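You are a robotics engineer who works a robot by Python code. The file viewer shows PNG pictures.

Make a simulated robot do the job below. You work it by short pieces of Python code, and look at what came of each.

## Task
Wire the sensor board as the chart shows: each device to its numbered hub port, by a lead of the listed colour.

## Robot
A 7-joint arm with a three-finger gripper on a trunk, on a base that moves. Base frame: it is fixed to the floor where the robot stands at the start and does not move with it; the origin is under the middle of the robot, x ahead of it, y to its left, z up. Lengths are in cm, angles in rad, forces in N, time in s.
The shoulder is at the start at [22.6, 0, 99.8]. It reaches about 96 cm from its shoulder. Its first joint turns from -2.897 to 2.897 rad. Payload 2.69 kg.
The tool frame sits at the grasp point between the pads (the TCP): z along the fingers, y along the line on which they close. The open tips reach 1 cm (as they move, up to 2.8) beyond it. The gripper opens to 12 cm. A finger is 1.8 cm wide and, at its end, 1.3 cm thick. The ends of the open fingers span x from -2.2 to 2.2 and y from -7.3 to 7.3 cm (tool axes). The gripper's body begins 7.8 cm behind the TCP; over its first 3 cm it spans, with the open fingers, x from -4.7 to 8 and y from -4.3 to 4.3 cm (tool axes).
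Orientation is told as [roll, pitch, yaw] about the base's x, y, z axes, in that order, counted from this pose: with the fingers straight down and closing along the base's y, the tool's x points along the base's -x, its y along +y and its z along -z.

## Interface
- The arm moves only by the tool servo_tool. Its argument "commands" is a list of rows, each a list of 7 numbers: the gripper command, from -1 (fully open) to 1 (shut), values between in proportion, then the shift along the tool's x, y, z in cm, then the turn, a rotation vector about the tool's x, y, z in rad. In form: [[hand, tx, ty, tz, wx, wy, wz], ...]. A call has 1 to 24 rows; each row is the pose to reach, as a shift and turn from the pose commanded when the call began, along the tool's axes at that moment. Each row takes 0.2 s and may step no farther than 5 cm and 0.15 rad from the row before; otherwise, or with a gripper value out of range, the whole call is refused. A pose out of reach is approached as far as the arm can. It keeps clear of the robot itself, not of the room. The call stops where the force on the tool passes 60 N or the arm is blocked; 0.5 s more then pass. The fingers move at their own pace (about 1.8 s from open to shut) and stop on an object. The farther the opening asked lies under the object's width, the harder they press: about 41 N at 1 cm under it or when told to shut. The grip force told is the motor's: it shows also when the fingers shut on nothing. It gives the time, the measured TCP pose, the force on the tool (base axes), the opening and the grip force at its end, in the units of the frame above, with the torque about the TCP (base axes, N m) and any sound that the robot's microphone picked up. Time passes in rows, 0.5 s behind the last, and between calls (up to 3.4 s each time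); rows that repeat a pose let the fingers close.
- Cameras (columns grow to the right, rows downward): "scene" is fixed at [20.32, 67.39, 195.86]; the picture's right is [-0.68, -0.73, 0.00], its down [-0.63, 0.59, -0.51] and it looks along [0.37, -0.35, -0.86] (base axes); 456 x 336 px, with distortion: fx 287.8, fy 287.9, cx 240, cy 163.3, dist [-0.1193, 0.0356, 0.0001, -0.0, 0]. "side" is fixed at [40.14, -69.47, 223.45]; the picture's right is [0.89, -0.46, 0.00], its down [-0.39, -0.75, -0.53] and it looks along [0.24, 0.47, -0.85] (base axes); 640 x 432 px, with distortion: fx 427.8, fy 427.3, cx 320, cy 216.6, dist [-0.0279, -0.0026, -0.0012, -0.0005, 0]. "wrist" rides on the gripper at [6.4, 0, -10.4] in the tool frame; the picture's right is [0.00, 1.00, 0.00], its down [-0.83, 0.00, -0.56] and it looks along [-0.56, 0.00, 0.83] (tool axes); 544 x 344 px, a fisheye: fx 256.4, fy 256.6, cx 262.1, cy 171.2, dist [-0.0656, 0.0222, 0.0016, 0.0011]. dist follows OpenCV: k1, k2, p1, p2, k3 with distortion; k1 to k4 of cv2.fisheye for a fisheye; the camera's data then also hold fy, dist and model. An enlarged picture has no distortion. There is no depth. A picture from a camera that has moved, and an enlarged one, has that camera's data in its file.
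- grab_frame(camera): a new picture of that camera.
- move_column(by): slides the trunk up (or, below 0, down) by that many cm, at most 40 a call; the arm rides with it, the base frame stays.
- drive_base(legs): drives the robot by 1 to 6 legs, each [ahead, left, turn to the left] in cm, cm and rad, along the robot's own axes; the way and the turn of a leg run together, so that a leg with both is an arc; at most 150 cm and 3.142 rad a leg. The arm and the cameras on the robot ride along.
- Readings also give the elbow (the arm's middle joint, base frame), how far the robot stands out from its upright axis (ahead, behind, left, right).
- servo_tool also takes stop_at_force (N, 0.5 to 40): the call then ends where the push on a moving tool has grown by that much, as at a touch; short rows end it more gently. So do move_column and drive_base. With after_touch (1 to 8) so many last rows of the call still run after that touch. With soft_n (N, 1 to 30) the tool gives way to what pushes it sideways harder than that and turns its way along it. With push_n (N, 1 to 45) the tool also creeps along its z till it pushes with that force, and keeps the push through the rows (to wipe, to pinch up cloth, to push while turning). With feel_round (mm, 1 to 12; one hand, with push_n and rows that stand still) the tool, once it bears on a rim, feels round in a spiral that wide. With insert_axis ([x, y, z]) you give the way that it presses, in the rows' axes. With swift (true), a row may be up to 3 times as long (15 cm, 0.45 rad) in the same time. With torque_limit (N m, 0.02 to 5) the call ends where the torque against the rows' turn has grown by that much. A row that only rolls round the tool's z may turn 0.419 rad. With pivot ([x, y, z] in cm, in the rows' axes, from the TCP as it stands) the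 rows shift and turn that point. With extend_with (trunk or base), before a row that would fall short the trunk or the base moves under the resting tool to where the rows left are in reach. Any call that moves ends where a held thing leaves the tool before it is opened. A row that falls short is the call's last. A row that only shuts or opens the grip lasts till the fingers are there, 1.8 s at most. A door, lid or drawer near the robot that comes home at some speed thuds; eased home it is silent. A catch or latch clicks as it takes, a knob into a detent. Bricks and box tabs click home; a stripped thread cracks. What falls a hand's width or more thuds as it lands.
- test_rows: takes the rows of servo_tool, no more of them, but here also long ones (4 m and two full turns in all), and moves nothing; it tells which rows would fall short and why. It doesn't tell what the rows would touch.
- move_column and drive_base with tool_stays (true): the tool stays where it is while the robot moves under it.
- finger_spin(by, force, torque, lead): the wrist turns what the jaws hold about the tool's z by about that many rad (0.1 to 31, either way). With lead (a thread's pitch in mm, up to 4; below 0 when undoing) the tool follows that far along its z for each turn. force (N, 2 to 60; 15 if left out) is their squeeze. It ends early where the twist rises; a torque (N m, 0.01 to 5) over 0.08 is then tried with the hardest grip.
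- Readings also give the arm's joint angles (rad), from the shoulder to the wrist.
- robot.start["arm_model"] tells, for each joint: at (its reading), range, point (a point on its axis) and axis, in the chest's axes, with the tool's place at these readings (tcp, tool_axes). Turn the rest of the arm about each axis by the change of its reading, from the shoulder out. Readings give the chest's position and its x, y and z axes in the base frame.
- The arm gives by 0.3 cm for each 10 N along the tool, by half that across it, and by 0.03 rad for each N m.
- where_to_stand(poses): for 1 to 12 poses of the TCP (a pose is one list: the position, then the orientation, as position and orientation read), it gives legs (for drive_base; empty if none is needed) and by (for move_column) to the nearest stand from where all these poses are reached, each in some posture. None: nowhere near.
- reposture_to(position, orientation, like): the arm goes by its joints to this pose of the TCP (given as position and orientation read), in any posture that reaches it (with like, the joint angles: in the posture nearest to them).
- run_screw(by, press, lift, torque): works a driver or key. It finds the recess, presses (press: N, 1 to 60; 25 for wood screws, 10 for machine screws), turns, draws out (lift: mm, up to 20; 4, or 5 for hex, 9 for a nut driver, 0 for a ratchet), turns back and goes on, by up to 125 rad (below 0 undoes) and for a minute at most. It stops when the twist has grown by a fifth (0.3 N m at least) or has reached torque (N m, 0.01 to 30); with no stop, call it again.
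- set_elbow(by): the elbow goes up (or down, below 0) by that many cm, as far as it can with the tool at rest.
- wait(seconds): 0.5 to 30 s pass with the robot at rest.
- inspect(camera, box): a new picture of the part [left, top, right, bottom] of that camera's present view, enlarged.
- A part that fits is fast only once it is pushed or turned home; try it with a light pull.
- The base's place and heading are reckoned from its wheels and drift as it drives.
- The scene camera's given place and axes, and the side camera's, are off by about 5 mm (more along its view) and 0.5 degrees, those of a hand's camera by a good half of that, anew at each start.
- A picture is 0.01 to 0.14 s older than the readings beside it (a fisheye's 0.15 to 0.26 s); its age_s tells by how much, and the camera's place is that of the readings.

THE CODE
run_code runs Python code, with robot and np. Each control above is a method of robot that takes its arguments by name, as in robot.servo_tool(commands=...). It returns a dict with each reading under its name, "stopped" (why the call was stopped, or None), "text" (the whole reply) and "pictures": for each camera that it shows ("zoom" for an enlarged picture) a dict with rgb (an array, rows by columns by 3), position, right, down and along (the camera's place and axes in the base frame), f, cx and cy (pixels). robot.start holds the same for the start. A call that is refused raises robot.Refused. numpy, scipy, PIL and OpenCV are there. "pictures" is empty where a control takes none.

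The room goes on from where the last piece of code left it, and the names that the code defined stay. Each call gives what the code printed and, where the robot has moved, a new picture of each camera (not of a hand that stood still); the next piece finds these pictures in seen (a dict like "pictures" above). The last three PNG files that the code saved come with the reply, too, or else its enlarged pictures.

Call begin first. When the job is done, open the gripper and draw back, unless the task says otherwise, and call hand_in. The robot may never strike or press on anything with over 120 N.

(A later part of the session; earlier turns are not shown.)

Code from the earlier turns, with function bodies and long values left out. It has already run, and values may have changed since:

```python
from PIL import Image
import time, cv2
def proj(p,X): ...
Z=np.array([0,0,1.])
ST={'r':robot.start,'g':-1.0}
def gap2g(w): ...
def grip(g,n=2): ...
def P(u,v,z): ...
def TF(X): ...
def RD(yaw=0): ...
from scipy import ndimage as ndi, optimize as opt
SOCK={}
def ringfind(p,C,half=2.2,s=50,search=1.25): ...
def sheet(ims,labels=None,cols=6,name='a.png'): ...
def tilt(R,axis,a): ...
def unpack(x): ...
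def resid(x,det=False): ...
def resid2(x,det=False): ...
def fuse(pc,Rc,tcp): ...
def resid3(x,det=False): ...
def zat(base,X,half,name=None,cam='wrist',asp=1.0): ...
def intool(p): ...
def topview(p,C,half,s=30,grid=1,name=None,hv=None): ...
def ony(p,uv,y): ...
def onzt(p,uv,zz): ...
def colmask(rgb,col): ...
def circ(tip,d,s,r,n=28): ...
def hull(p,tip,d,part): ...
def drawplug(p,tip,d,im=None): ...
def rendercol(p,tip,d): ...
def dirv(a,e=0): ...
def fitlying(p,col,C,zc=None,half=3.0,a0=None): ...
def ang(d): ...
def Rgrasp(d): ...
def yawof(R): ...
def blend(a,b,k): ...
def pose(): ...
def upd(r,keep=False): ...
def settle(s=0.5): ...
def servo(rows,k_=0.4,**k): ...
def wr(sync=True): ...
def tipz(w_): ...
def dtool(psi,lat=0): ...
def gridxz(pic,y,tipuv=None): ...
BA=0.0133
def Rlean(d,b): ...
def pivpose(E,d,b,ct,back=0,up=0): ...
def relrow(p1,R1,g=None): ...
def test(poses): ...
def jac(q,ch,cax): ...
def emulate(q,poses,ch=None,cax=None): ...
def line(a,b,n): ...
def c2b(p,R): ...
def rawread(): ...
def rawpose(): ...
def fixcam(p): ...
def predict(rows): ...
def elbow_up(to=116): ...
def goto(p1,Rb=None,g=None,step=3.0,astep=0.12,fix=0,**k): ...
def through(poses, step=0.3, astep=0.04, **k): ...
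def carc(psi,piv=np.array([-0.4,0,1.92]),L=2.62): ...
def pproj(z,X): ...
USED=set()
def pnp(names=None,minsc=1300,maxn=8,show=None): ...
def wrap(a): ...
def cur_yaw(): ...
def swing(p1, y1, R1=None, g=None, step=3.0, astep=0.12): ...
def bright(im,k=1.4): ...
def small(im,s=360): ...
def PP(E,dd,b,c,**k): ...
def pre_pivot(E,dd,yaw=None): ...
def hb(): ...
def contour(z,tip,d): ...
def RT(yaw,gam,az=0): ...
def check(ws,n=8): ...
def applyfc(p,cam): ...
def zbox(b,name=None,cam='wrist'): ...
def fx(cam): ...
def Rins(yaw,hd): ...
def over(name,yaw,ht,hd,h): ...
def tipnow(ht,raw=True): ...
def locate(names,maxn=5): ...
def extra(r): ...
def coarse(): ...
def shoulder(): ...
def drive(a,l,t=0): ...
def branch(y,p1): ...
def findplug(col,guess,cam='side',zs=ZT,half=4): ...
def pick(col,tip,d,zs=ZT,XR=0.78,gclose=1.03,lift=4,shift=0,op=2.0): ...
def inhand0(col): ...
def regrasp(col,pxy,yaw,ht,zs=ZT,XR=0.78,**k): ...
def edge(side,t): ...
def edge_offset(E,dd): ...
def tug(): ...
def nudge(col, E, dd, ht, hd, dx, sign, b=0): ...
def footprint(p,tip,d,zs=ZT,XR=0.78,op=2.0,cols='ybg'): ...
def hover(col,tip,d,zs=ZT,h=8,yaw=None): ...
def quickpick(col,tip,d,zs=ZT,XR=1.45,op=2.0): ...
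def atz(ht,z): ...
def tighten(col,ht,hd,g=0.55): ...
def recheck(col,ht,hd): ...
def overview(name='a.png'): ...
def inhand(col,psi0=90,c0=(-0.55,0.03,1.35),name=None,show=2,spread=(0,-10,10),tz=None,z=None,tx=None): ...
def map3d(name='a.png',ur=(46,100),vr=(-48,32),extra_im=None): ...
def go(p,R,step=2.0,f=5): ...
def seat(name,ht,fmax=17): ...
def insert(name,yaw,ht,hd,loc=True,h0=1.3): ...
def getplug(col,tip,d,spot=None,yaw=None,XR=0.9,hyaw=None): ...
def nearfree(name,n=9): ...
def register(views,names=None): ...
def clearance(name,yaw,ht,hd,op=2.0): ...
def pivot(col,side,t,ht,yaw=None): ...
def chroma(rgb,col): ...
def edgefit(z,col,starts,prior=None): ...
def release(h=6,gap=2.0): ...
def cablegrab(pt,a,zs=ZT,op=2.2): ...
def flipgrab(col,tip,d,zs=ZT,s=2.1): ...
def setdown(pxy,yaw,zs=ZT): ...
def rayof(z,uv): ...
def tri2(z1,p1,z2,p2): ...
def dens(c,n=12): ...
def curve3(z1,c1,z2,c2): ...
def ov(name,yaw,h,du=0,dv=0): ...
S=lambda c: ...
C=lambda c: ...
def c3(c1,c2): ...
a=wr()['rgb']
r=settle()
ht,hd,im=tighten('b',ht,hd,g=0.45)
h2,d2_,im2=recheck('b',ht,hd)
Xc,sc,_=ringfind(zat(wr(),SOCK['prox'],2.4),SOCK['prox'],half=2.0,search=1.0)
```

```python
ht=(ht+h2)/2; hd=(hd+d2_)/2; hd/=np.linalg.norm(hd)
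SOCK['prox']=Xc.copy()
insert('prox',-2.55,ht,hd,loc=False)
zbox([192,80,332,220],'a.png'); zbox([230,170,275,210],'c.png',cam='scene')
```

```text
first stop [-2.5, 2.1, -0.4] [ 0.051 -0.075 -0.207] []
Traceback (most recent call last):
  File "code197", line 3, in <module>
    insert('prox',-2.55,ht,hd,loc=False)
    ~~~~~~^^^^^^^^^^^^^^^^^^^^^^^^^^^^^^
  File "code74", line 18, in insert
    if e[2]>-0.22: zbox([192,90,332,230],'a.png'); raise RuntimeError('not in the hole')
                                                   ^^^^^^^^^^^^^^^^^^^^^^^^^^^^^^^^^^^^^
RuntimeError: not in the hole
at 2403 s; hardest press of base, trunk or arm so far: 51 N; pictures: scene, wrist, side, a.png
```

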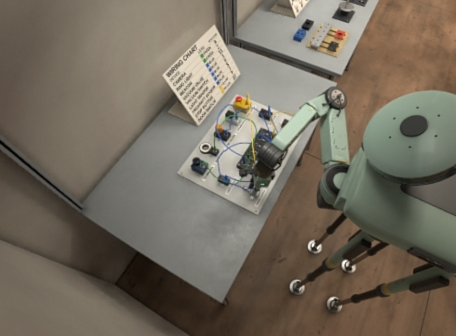

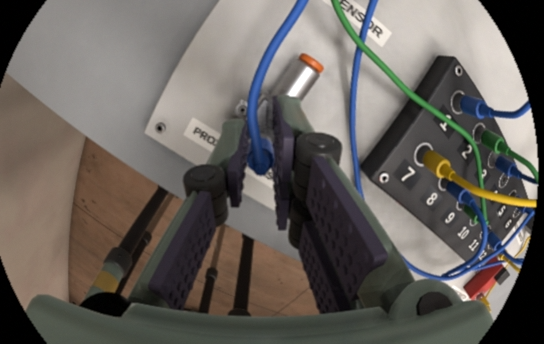

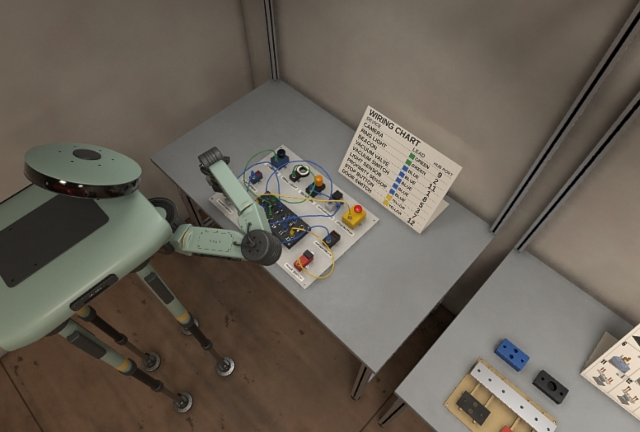

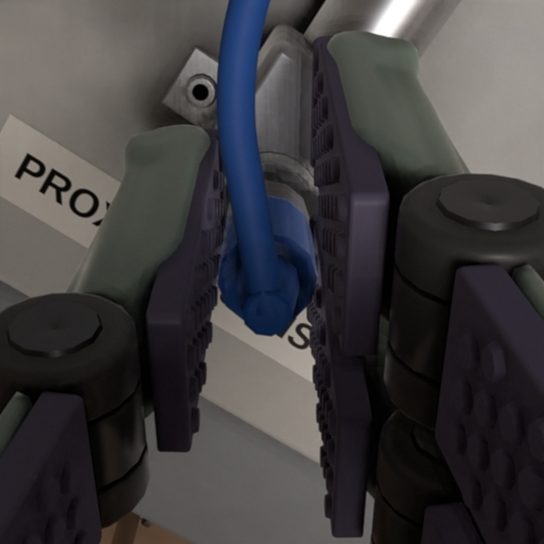

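```python
r=settle(); F=np.array(r['mean force']); print(F,TF(tipnow(ht)-SOCK['prox']))
p,R=pose(); s=np.r_[F[:2],0]*0.025; s=R.T@s; dn=R.T@(-Z)
r=servo([[ST['g'],*s,0,0,0]]*3,k_=0); print(r.get('mean force'),TF(tipnow(ht)-SOCK['prox']))
r=servo([[ST['g'],*(dn*0.08*k),0,0,0] for k in range(1,9)],stop_at_force=4.5); e=TF(tipnow(ht)-SOCK['prox']); print('stop',r['force'],e,extra(r))
zbox([192,80,332,220],'a.png')
```

```text
[-3.25  0.97  0.45] [ 0.05  -0.075 -0.205]
[-2.18, -0.42, -0.01] [-0.114 -0.087 -0.245]
stop [0.3, 0.0, -3.3] [-0.163 -0.11  -0.416] ["stopped in row 7: the force on the tool changed by as much as was asked; the commanded pose now lies on the row's line, as far along as the tool got"]
at 2406 s; hardest press of base, trunk or arm so far: 51 N; pictures: scene, wrist, side, a.png
```

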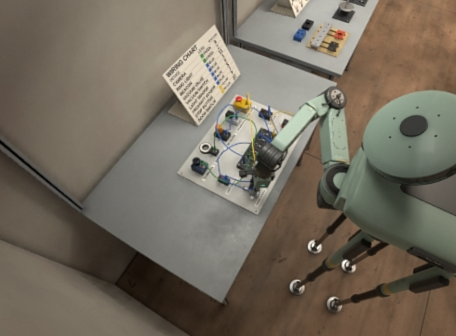

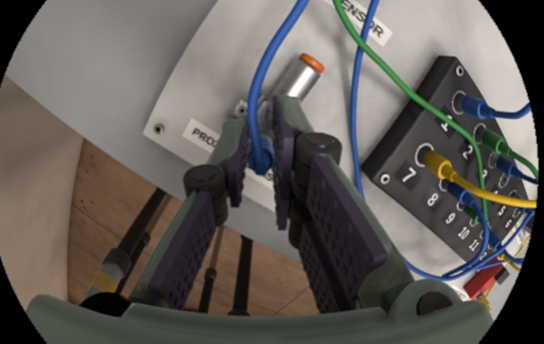

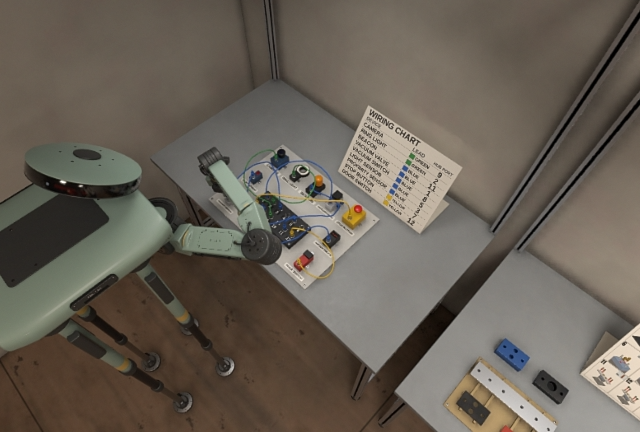

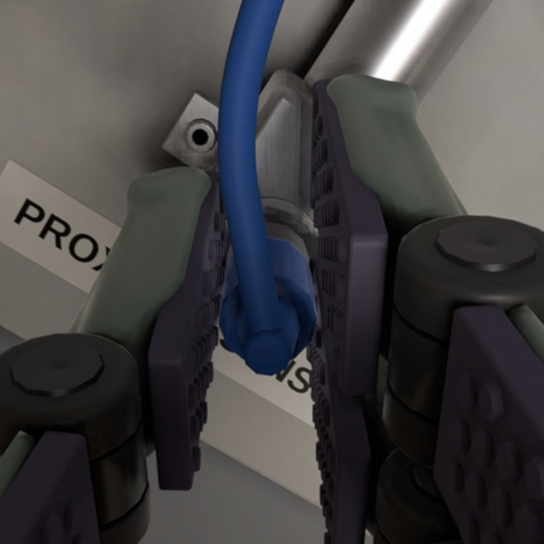

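```python
seat('prox',ht)
zbox([192,80,332,220],'a.png'); zbox([230,170,275,210],'c.png',cam='scene')
```

```text
>> heard: snap
pushed [-4.32, -1.45, 13.11] [-0.107 -0.144 -1.066] snap True
tug [-0.47, 0.54, -3.58] []
at 2412 s; hardest press of base, trunk or arm so far: 51 N; pictures: scene, wrist, side, a.png, c.png
```

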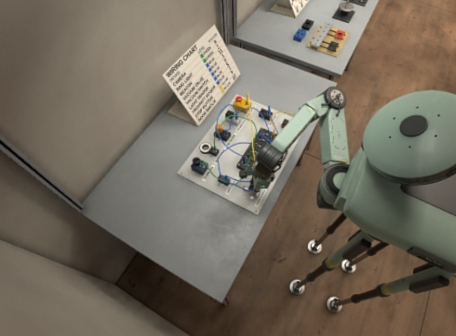

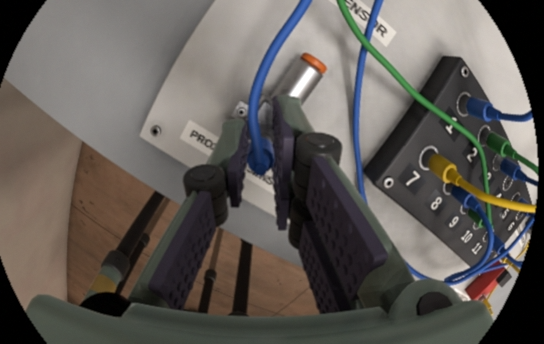

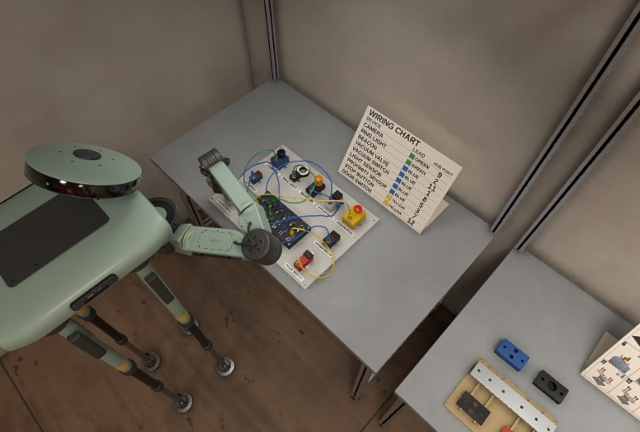

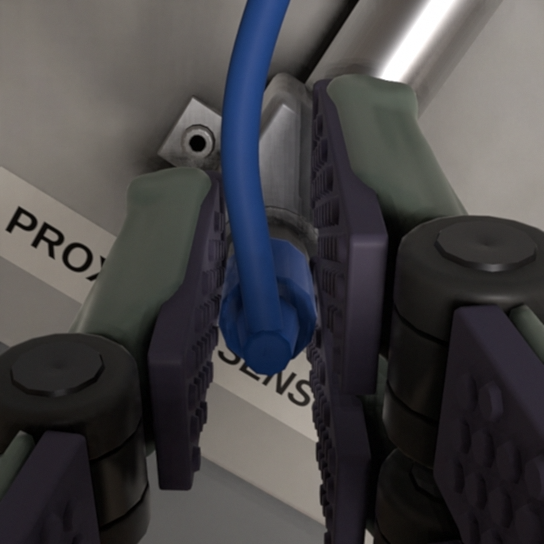

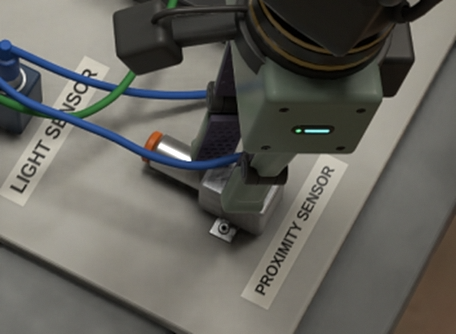

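```python
release(h=9,gap=2.6)
go(P(57,16,110),RD(-2.5),step=1.5,f=3)
goto(P(50,52,112),RD(-2.5)); settle()
za=zbox([205,135,390,295],'a.png',cam='side'); zb=zbox([170,88,315,220],'b.png',cam='scene'); print(sorted(USED),len(USED))
```

```text
released [-0.4, 0.4, 0.2]
['1', '11', '12', '2', '3', '5', '7', '8', '9', 'beacon', 'camera', 'door', 'light', 'prox', 'ring', 'stop', 'vac', 'valve'] 18
at 2426 s; hardest press of base, trunk or arm so far: 51 N; pictures: scene, wrist, side, a.png, b.png
```

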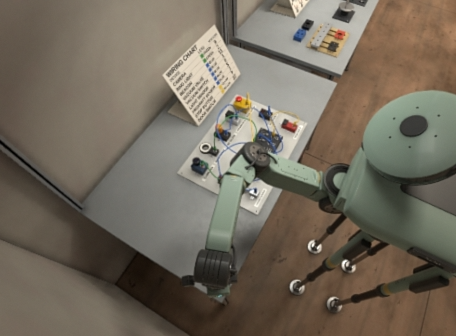

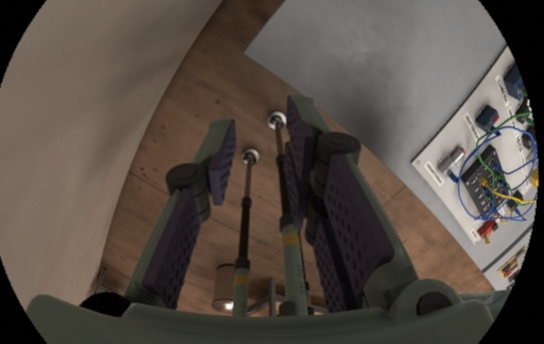

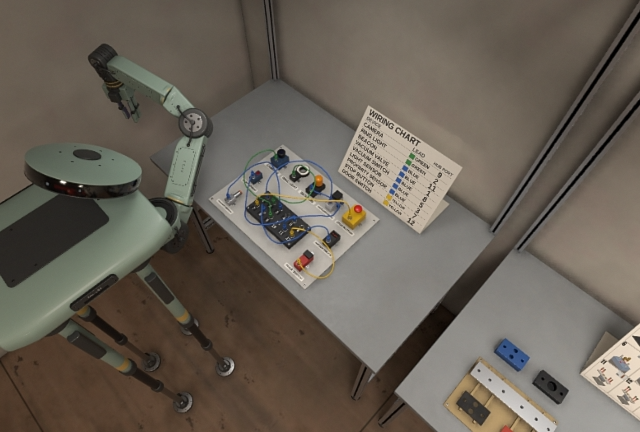

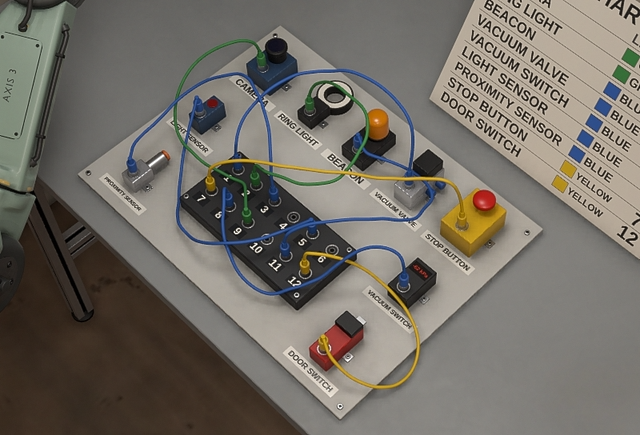

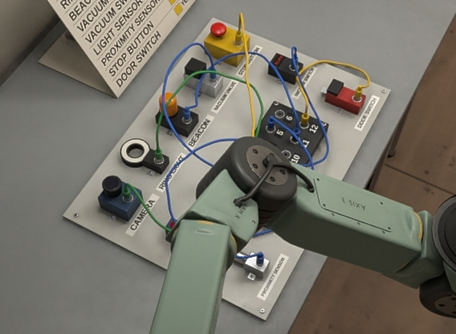

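```python
s=fx('side'); names=['camera','9','ring','2','beacon','11','valve','1','vac','8','light','5','prox','3','stop','7','door','12']; ims=[]
for n in names:
    z=zat(s,SOCK[n]+Z*1.0,3.0,cam='side'); im=z['rgb']; h,w=im.shape[:2]; im=im[:,(w-h)//2:(w+h)//2]
    ims.append(cv2.resize(bright(im,1.5),(240,240),interpolation=cv2.INTER_AREA))
sheet(ims,names,cols=6,name='a.png')
zbox([335,95,475,240],'b.png',cam='side')
z=zbox([235,180,320,255],cam='side'); Image.fromarray(cv2.resize(bright(z['rgb'],1.3),None,fx=1.6,fy=1.6,interpolation=cv2.INTER_CUBIC)).save('c.png')
```

```text
at 2426 s; hardest press of base, trunk or arm so far: 51 N; pictures: a.png, b.png, c.png
```

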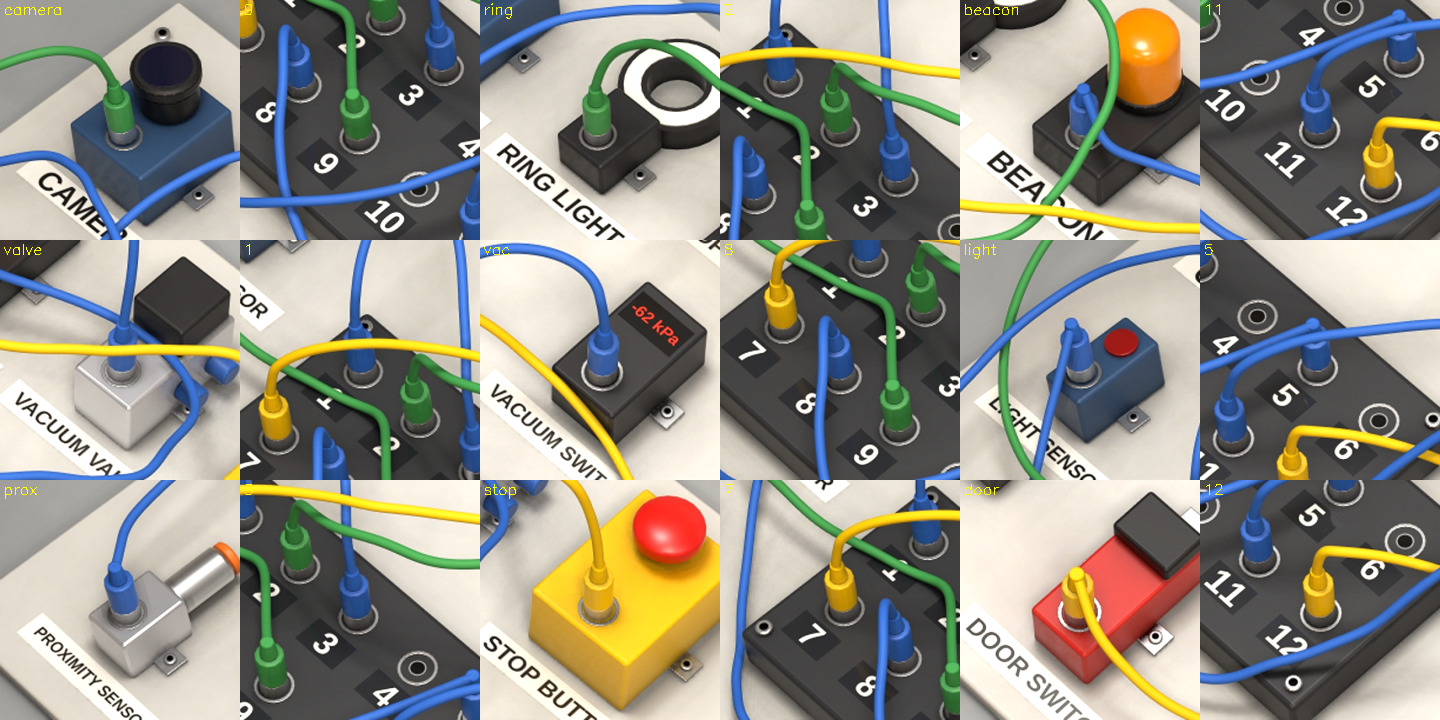

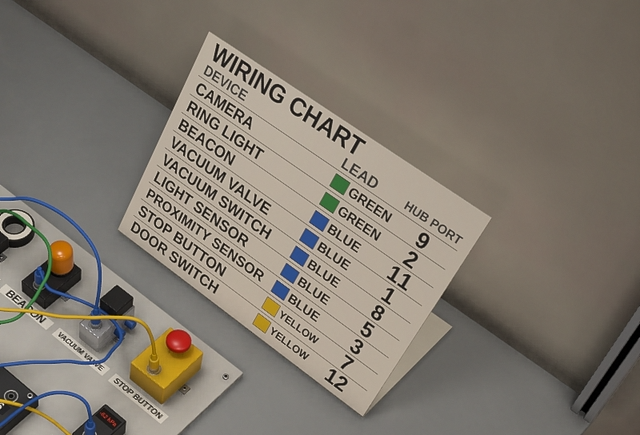

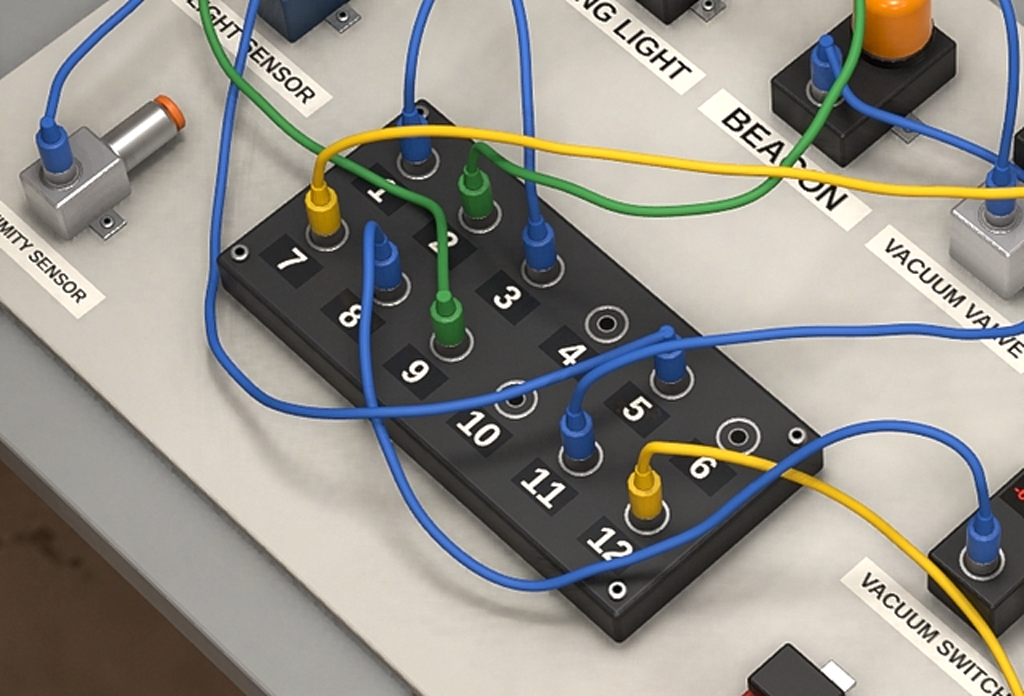

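```python
cols=dict(zip(names,'ggggbbbbbbbbbbyyyy')); out=[]
for n in names:
    z=zat(s,SOCK[n]+Z*0.6,1.9,cam='side'); rgb=z['rgb'].astype(np.float32)
    c=np.array(z['position'])-SOCK[n]; c[2]=0; c/=np.linalg.norm(c); sd=np.cross(Z,c)
    # find the ring's front arc
    G=rgb.min(2); Gs=ndi.gaussian_filter(G,1.5); aa=np.linspace(-1.5,1.5,41); best=(-1e9,)
    for a in np.arange(-0.5,0.51,0.02):
        for b in np.arange(-0.5,0.51,0.02):
            X0=SOCK[n]+a*c+b*sd; v=[]
            for r_ in (0.66,0.80,0.98):
                uv=proj(z,X0+r_*(np.outer(np.cos(aa),c)+np.outer(np.sin(aa),sd))); v.append(ndi.map_coordinates(Gs,[uv[:,1],uv[:,0]],order=1,mode='nearest'))
            sc=np.median(np.abs(v[1]-(v[0]+v[2])/2))
            if sc>best[0]: best=(sc,X0)
    X0=best[1]; hs=np.arange(0.1,1.8,0.01); uv=proj(z,X0+0.64*c+np.outer(hs,Z))
    sat=(rgb.max(2)-rgb.min(2))/(rgb.max(2)+5); pr=ndi.map_coordinates(sat,[uv[:,1],uv[:,0]],order=1); k=ndi.gaussian_filter1d(pr,4,order=1).argmax()
    im=bright(z['rgb'],1.5).copy()
    for u_ in proj(z,X0+0.8*(np.outer(np.cos(aa),c)+np.outer(np.sin(aa),sd)))[::3]: cv2.circle(im,(int(u_[0]),int(u_[1])),2,(255,0,255),-1)
    cv2.circle(im,(int(uv[k,0]),int(uv[k,1])),3,(255,0,0),-1); h,w=im.shape[:2]; out.append(cv2.resize(im[:,(w-h)//2:(w+h)//2],(240,240),interpolation=cv2.INTER_AREA))
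    print(n,round(hs[k],2),end=' | ')
sheet(out,names,cols=6,name='a.png')
```

```text
camera 1.06 | 9 0.87 | ring 0.82 | 2 0.77 | beacon 0.89 | 11 0.89 | valve 1.67 | 1 0.91 | vac 0.91 | 8 0.83 | light 0.99 | 5 0.91 | prox 1.7 | 3 0.9 | stop 0.87 | 7 0.78 | door 0.84 | 12 0.83 |
at 2426 s; hardest press of base, trunk or arm so far: 51 N; pictures: a.png
```

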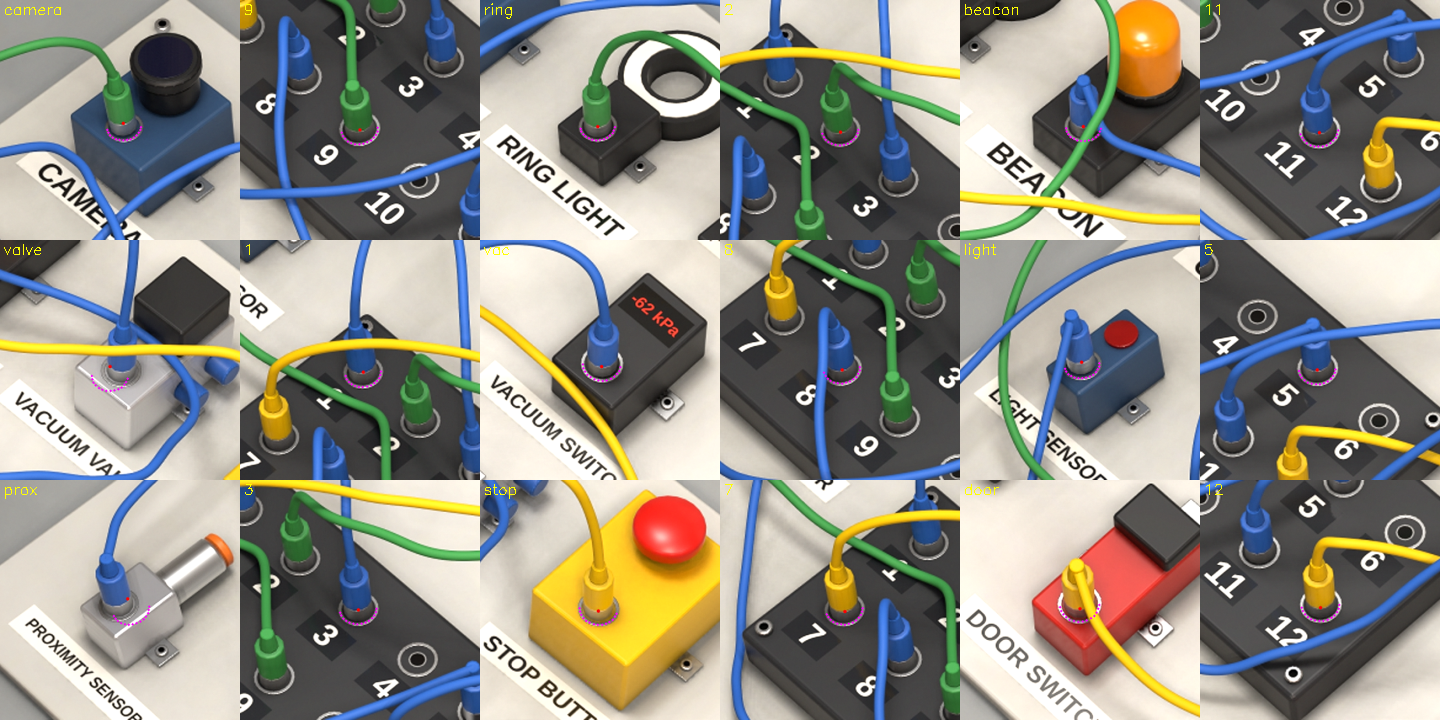

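```python
goto(P(70,36,100),RD(-3.14)); go(P(74,28,90),RD(-3.14),step=1.5,f=4); settle(); w=wr(); ims=[]; nm=[]
for n in ['camera','light','prox','ring']:
    try:
        z=zat(w,SOCK[n]+Z*0.8,2.2); im=z['rgb']; ims.append(cv2.resize(bright(im,1.4),(400,400),interpolation=cv2.INTER_AREA)); nm.append(n)
    except Exception as e: print(n,e)
sheet(ims,nm,cols=4,name='a.png')
```

```text
ring the box must be [left, top, right, bottom]
at 2434 s; hardest press of base, trunk or arm so far: 51 N; pictures: scene, wrist, side, a.png
```

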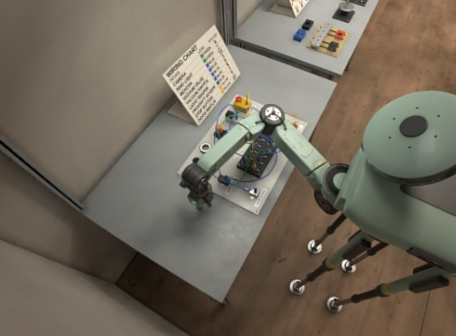

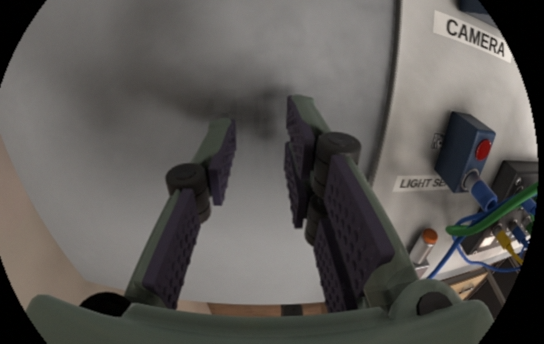

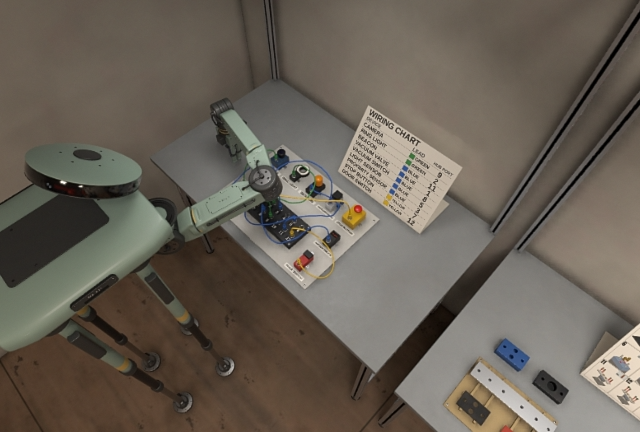

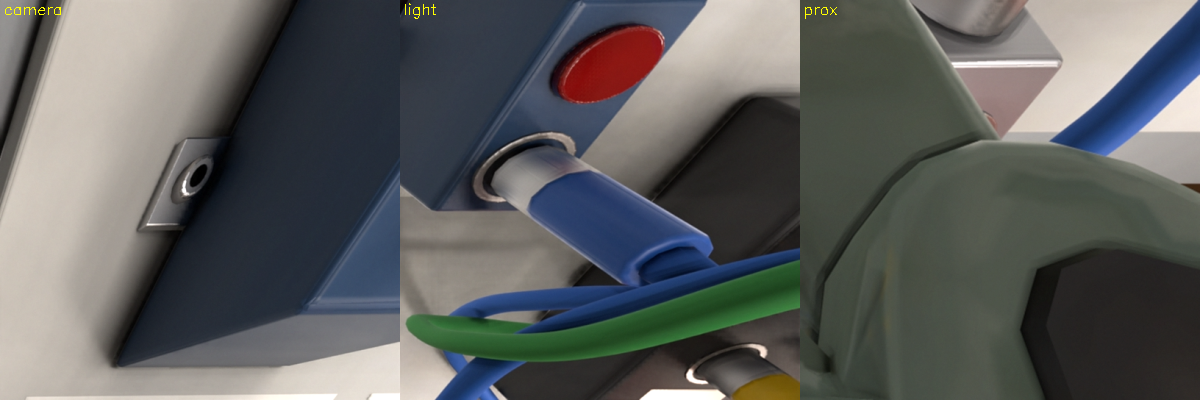

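```python
def seatview(w,n,col):
    z=zat(w,SOCK[n]+Z*0.5,1.6); rgb=z['rgb'].astype(np.float32); Gs=ndi.gaussian_filter(rgb.min(2),1.5)
    c=np.array(z['position'])-SOCK[n]; c[2]=0; c/=np.linalg.norm(c); sd=np.cross(Z,c); aa=np.linspace(-1.9,1.9,51); best=(-1e9,)
    U=np.outer(np.cos(aa),c)+np.outer(np.sin(aa),sd)
    for a in np.arange(-0.6,0.61,0.015):
        for b in np.arange(-0.45,0.46,0.015):
            X0=SOCK[n]+a*c+b*sd; v=[]
            for r_ in (0.70,0.83,1.0):
                uv=proj(z,X0+r_*U); v.append(ndi.map_coordinates(Gs,[uv[:,1],uv[:,0]],order=1,mode='nearest'))
            sc=np.mean(v[1]-(v[0]+v[2])/2)
            if sc>best[0]: best=(sc,X0)
    X0=best[1]; im=bright(z['rgb'],1.5).copy()
    for r_,h_,cc in ((0.83,0,(255,0,255)),(0.62,0,(255,255,0)),(0.65,0.8,(255,0,0))):
        for u_ in proj(z,X0+h_*Z+r_*U)[::2]: cv2.circle(im,(int(u_[0]),int(u_[1])),1,cc,-1)
    return im
i1=seatview(w,'light','b')
go(P(86.5,28,90),RD(-3.14),step=1.5,f=4); settle(); w2=wr(); i2=seatview(w2,'camera','g')
sheet([i1,i2],['light','camera'],name='a.png')
```

```text
at 2440 s; hardest press of base, trunk or arm so far: 51 N; pictures: scene, wrist, side, a.png
```

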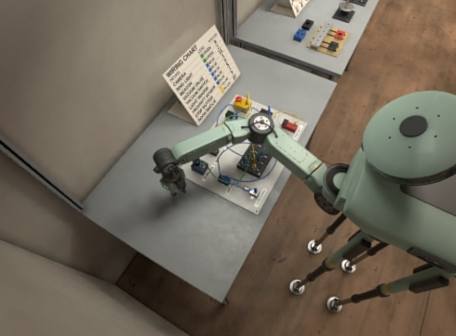

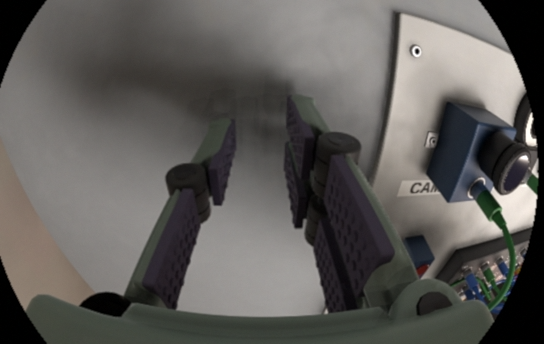

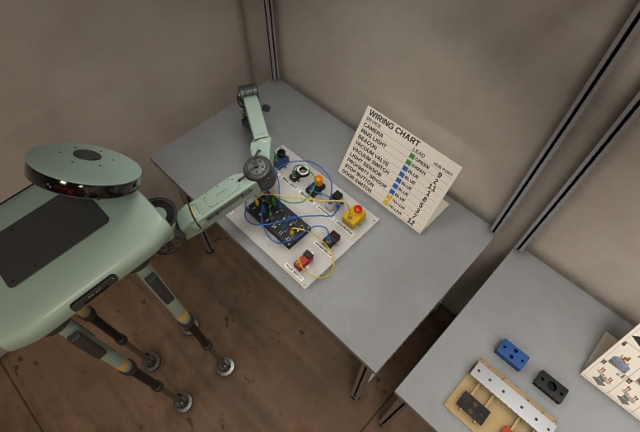

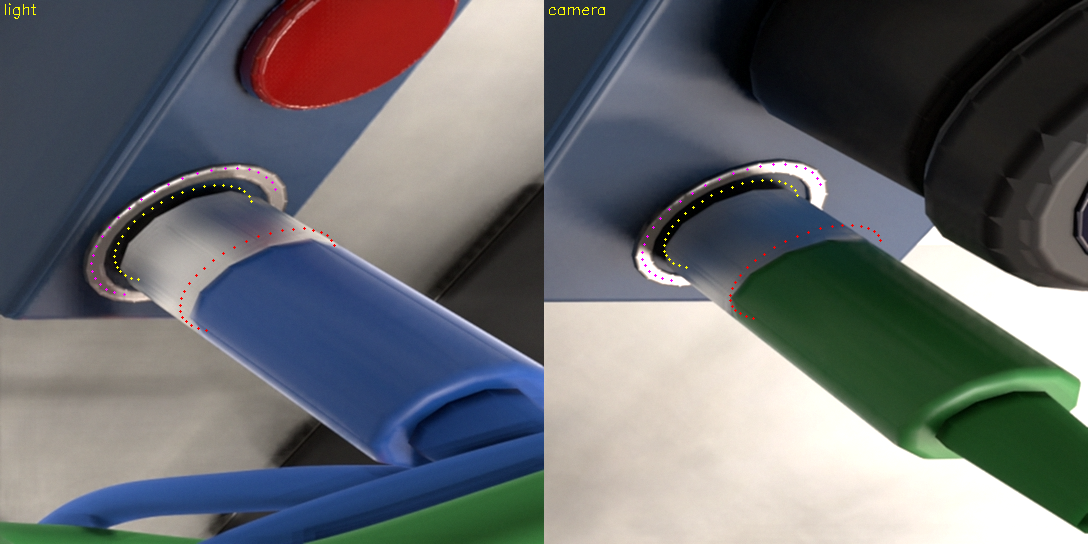

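```python
go(P(86,34,91),RD(-3.14),step=1.5,f=4); go(P(61,31,91),RD(-3.14),step=2,f=4); go(P(60.5,28.5,90),RD(-3.14),step=1.5,f=4); settle(); w3=wr()
ims=[i1,seatview(w3,'prox','b')]
try: ims.append(seatview(w3,'7','y'))
except Exception as e: print(e)
sheet([small(i,460) for i in ims],['light','prox','7'][:len(ims)],name='a.png')
go(P(58,40,104),RD(-2.8),step=2.5,f=5); goto(P(48,50,114),RD(-2.5)); r=grip(-1,6); upd(r); r=settle(2); print(r['finger_gap'],r['force'],r['elbow'])
zbox([205,135,390,295],'b.png',cam='side')
```

```text
the box must be [left, top, right, bottom]
12.0 [-0.2, -0.6, -0.9] [50.26, 35.75, 123.62]
at 2469 s; hardest press of base, trunk or arm so far: 51 N; pictures: scene, wrist, side, a.png, b.png
```

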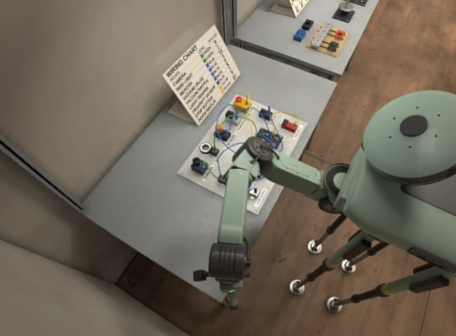

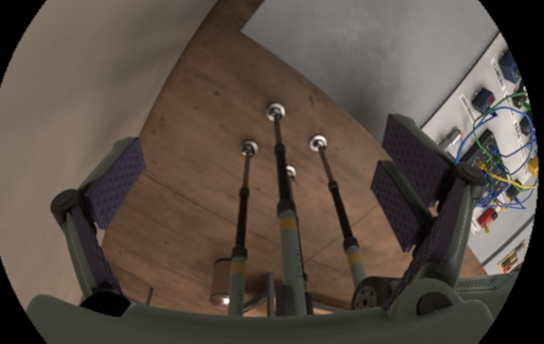

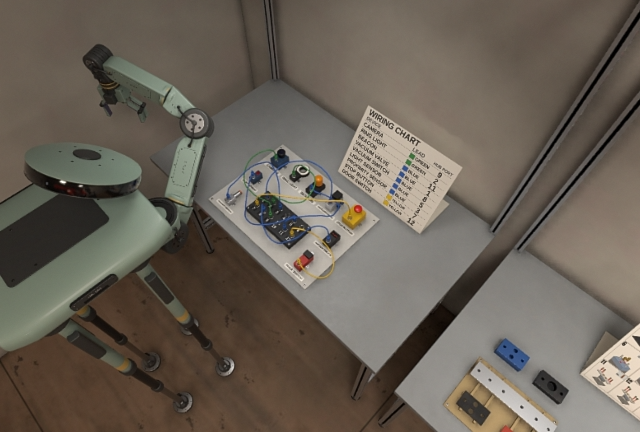

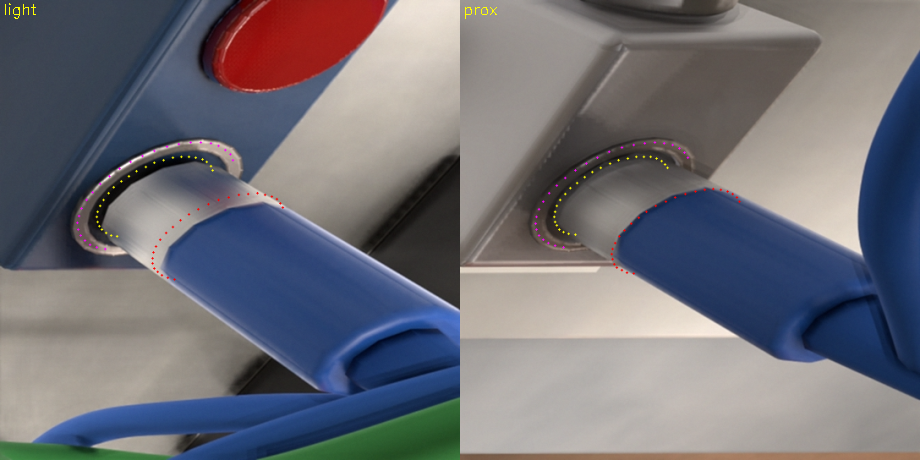

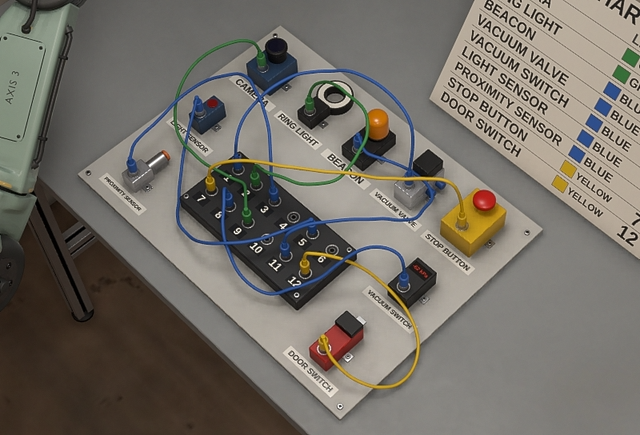

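```python
za=zbox([220,135,310,220],'b.png',cam='side')
grip(gap2g(2.4),3); goto(P(47,30,112),RD(-2.4)); goto(P(49,24,110),RD(-2.4)); settle()
zb=zbox([185,125,275,210],'c.png',cam='scene'); print(TF(SOCK['light']))
Image.fromarray(cv2.resize(zb['rgb'],None,fx=2,fy=2,interpolation=cv2.INTER_CUBIC)).save('a.png')
Image.fromarray(cv2.resize(za['rgb'],None,fx=1.5,fy=1.5,interpolation=cv2.INTER_CUBIC)).save('b.png')
```

```text
[72.357 13.523 89.165]
at 2475 s; hardest press of base, trunk or arm so far: 51 N; pictures: scene, wrist, side, c.png, a.png, b.png
```

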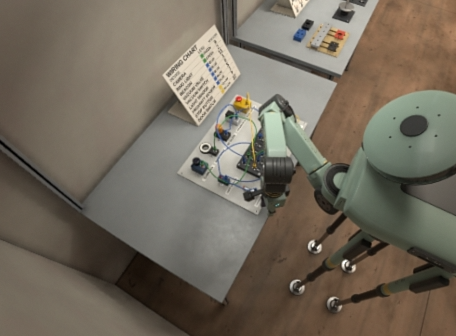

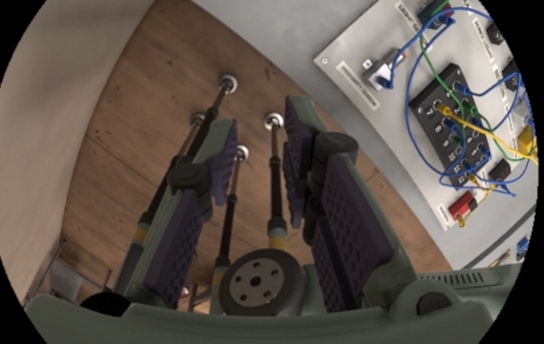

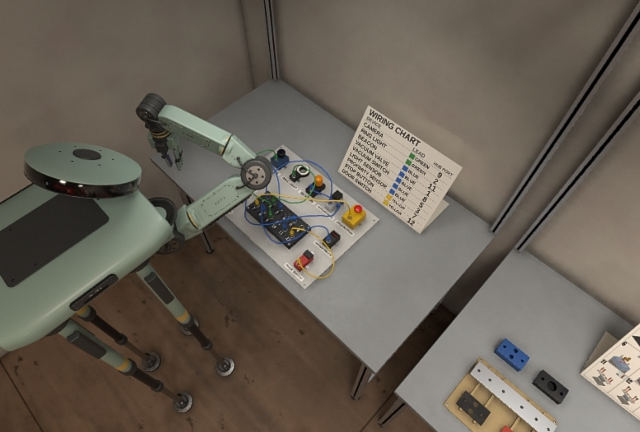

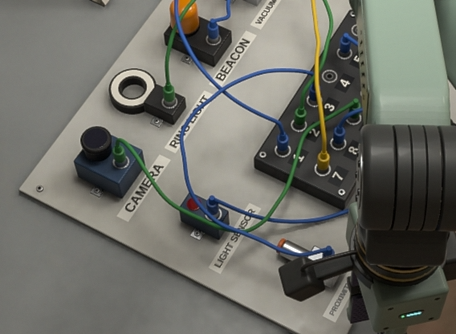

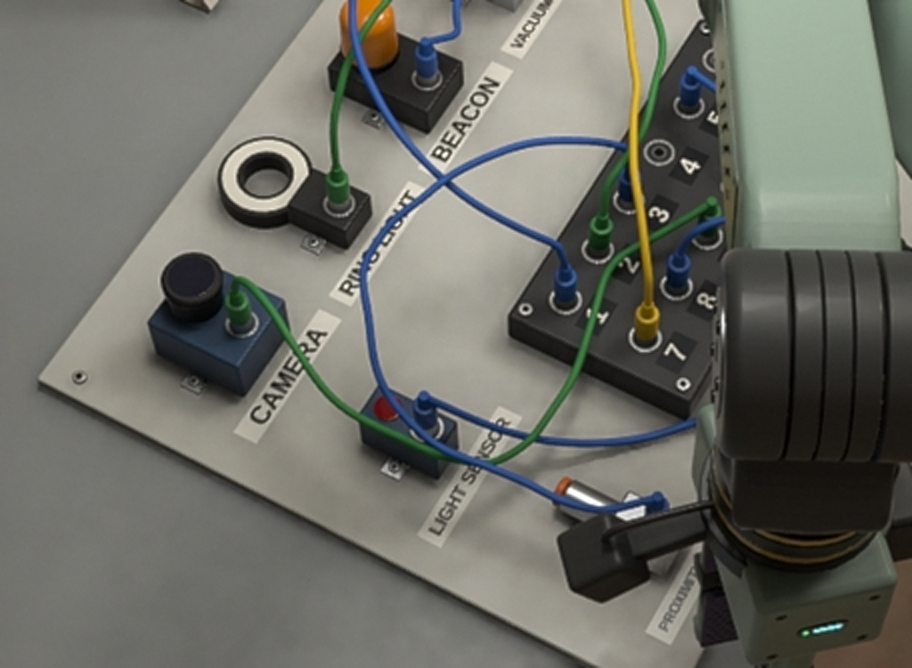

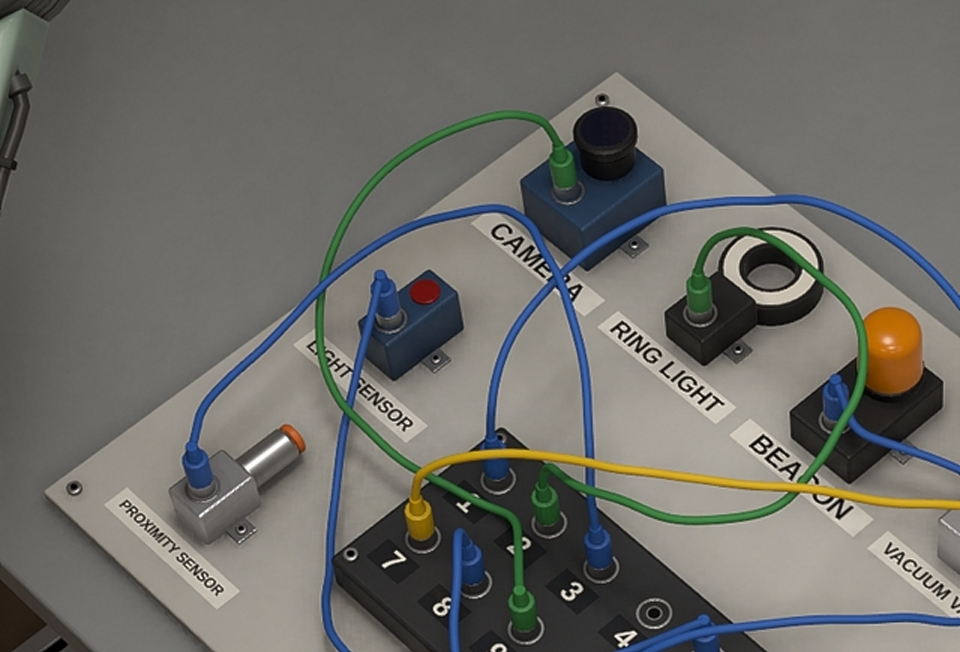

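```python
print('green'); c3([(540,120),(500,116),(450,127),(400,160),(360,200),(330,255),(320,320),(330,380),(360,425),(410,465)],[(240,282),(262,295),(290,345),(325,395),(365,425),(420,450),(470,462),(510,455),(550,415),(580,360),(600,290)])
print('blueC'); c3([(200,420),(240,365),(300,305),(350,262),(410,225),(480,208),(520,215),(555,265),(580,350),(590,450)],[(657,498),(630,507),(585,508),(540,492),(480,463),(430,438),(385,390),(367,310),(372,245),(420,195),(490,152),(560,140),(625,148)])
print('blue5'); c3([(378,285),(368,330),(355,380),(345,420),(335,490)],[(424,398),(470,418),(530,438),(600,443),(690,425)])
print(TF(tri2(za,(425/1.5,291/1.5),zb,(387/2,408/2))[0]))
```

```text
green
   []
   [[81.6, 14.3, 96.8]]
   [[79.3, 15.6, 96.7]]
   [[76.7, 16.7, 95.4]]
   [[74.1, 17.0, 94.2]]
   [[71.4, 16.4, 92.7]]
   [[69.1, 14.9, 90.8]]
   [[67.7, 12.7, 89.1], [66.0, 9.6, 93.7]]
   [[67.0, 9.5, 89.0]]
   [[67.3, 6.0, 88.8]]
blueC
   [[60.6, 13.6, 91.6]]
   [[64.1, 14.8, 91.7]]
   [[68.4, 15.3, 92.3]]
   [[71.7, 15.2, 92.8]]
   [[74.8, 13.8, 94.4], [69.1, 4.6, 107.3]]
   [[77.1, 10.8, 96.3], [73.9, 6.0, 103.2]]
   [[78.1, 8.9, 96.6]]
   [[79.1, 7.9, 92.7], [76.9, 4.7, 97.4]]
   [[74.3, 0.1, 97.3]]
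   [[71.6, -3.4, 95.1]]
blue5
   [[72.0, 13.4, 92.4]]
   [[70.4, 12.6, 90.8]]
   [[68.5, 11.6, 89.3]]
   [[66.9, 10.7, 88.4]]
   []
[74.789 13.586 89.227]
at 2475 s; hardest press of base, trunk or arm so far: 51 N; pictures: none, as the robot has not moved
```

```python
r=grip(gap2g(0.4),3); upd(r)
Rp=RD(-3.14); TH=np.array([0,-0.8,2.66]); top=SOCK['light']+Z*3.6
go(P(66,16,110),Rp,step=2,f=4)
go(top+Z*7-Rp@TH,Rp,step=1.5,f=3); go(top+Z*1.2-Rp@TH,Rp,step=0.8,f=2.5); settle()
w=wr(); z=zat(w,SOCK['light']+Z*2.5,3.0); im=bright(z['rgb'],1.4).copy()
for X in (SOCK['light']+Z*3.4,SOCK['light']):
    u_=proj(z,X[None])[0]; cv2.circle(im,(int(u_[0]),int(u_[1])),4,(255,0,255),-1)
Image.fromarray(im).save('a.png'); zbox([208,158,248,195],'b.png',cam='scene'); zbox([238,155,278,192],'c.png',cam='side')
```

```text
Traceback (most recent call last):
  File "code208", line 7, in <module>
    u_=proj(z,X[None])[0]; cv2.circle(im,(int(u_[0]),int(u_[1])),4,(255,0,255),-1)
                                              ~~^^^
IndexError: invalid index to scalar variable.
at 2492 s; hardest press of base, trunk or arm so far: 51 N; pictures: scene, wrist, side, 2968_zoom.png
```

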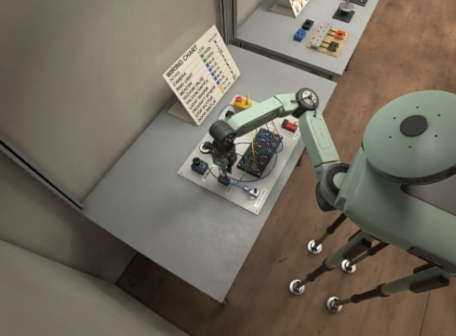

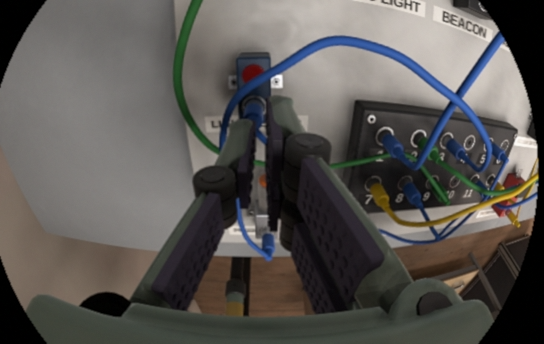

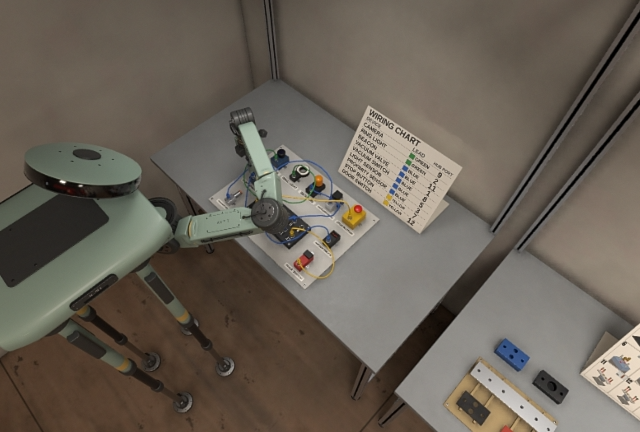

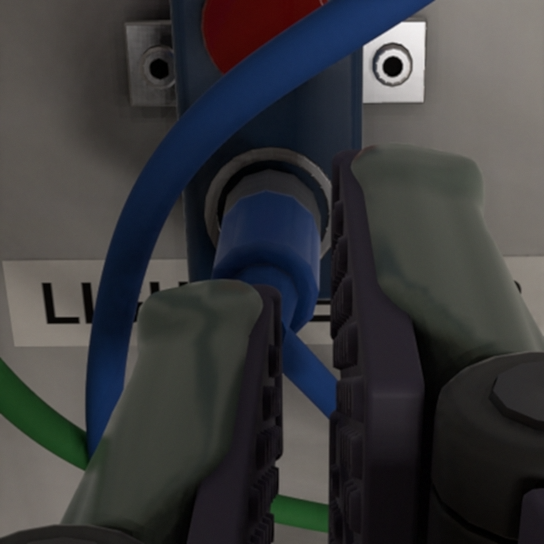

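```python
p,R=pose(); o_,dd_=rayof(z,(271,211)); g=o_+dd_*(SOCK['light'][2]-o_[2])/dd_[2]; print('ring off',TF(g-SOCK['light']),'tool',R.T@(g-p),'gap',ST['r']['finger_gap'])
im=bright(z['rgb'],1.6).copy()
a=np.linspace(0,6.28,30)
for X,r_,cc in ((g,0.9,(255,0,255)),(g+Z*2.6,0.65,(255,0,0)),(g+Z*3.5,0.3,(255,255,0))):
    for u_ in proj(z,X+r_*np.c_[np.cos(a),np.sin(a),0*a]): cv2.circle(im,(int(u_[0]),int(u_[1])),1,cc,-1)
for u_ in proj(z,p+np.array([[x,y,2.66] for x in (-0.9,0,0.9) for y in (-0.2,-0.8,-1.4)])@R.T): cv2.circle(im,(int(u_[0]),int(u_[1])),3,(0,255,255),-1)
Image.fromarray(im).save('a.png'); zbox([208,158,248,195],'b.png',cam='scene')
```

```text
ring off [0.077 0.11  0.   ] tool [-0.186 -0.503  7.586] gap 0.5
at 2492 s; hardest press of base, trunk or arm so far: 51 N; pictures: a.png, b.png
```

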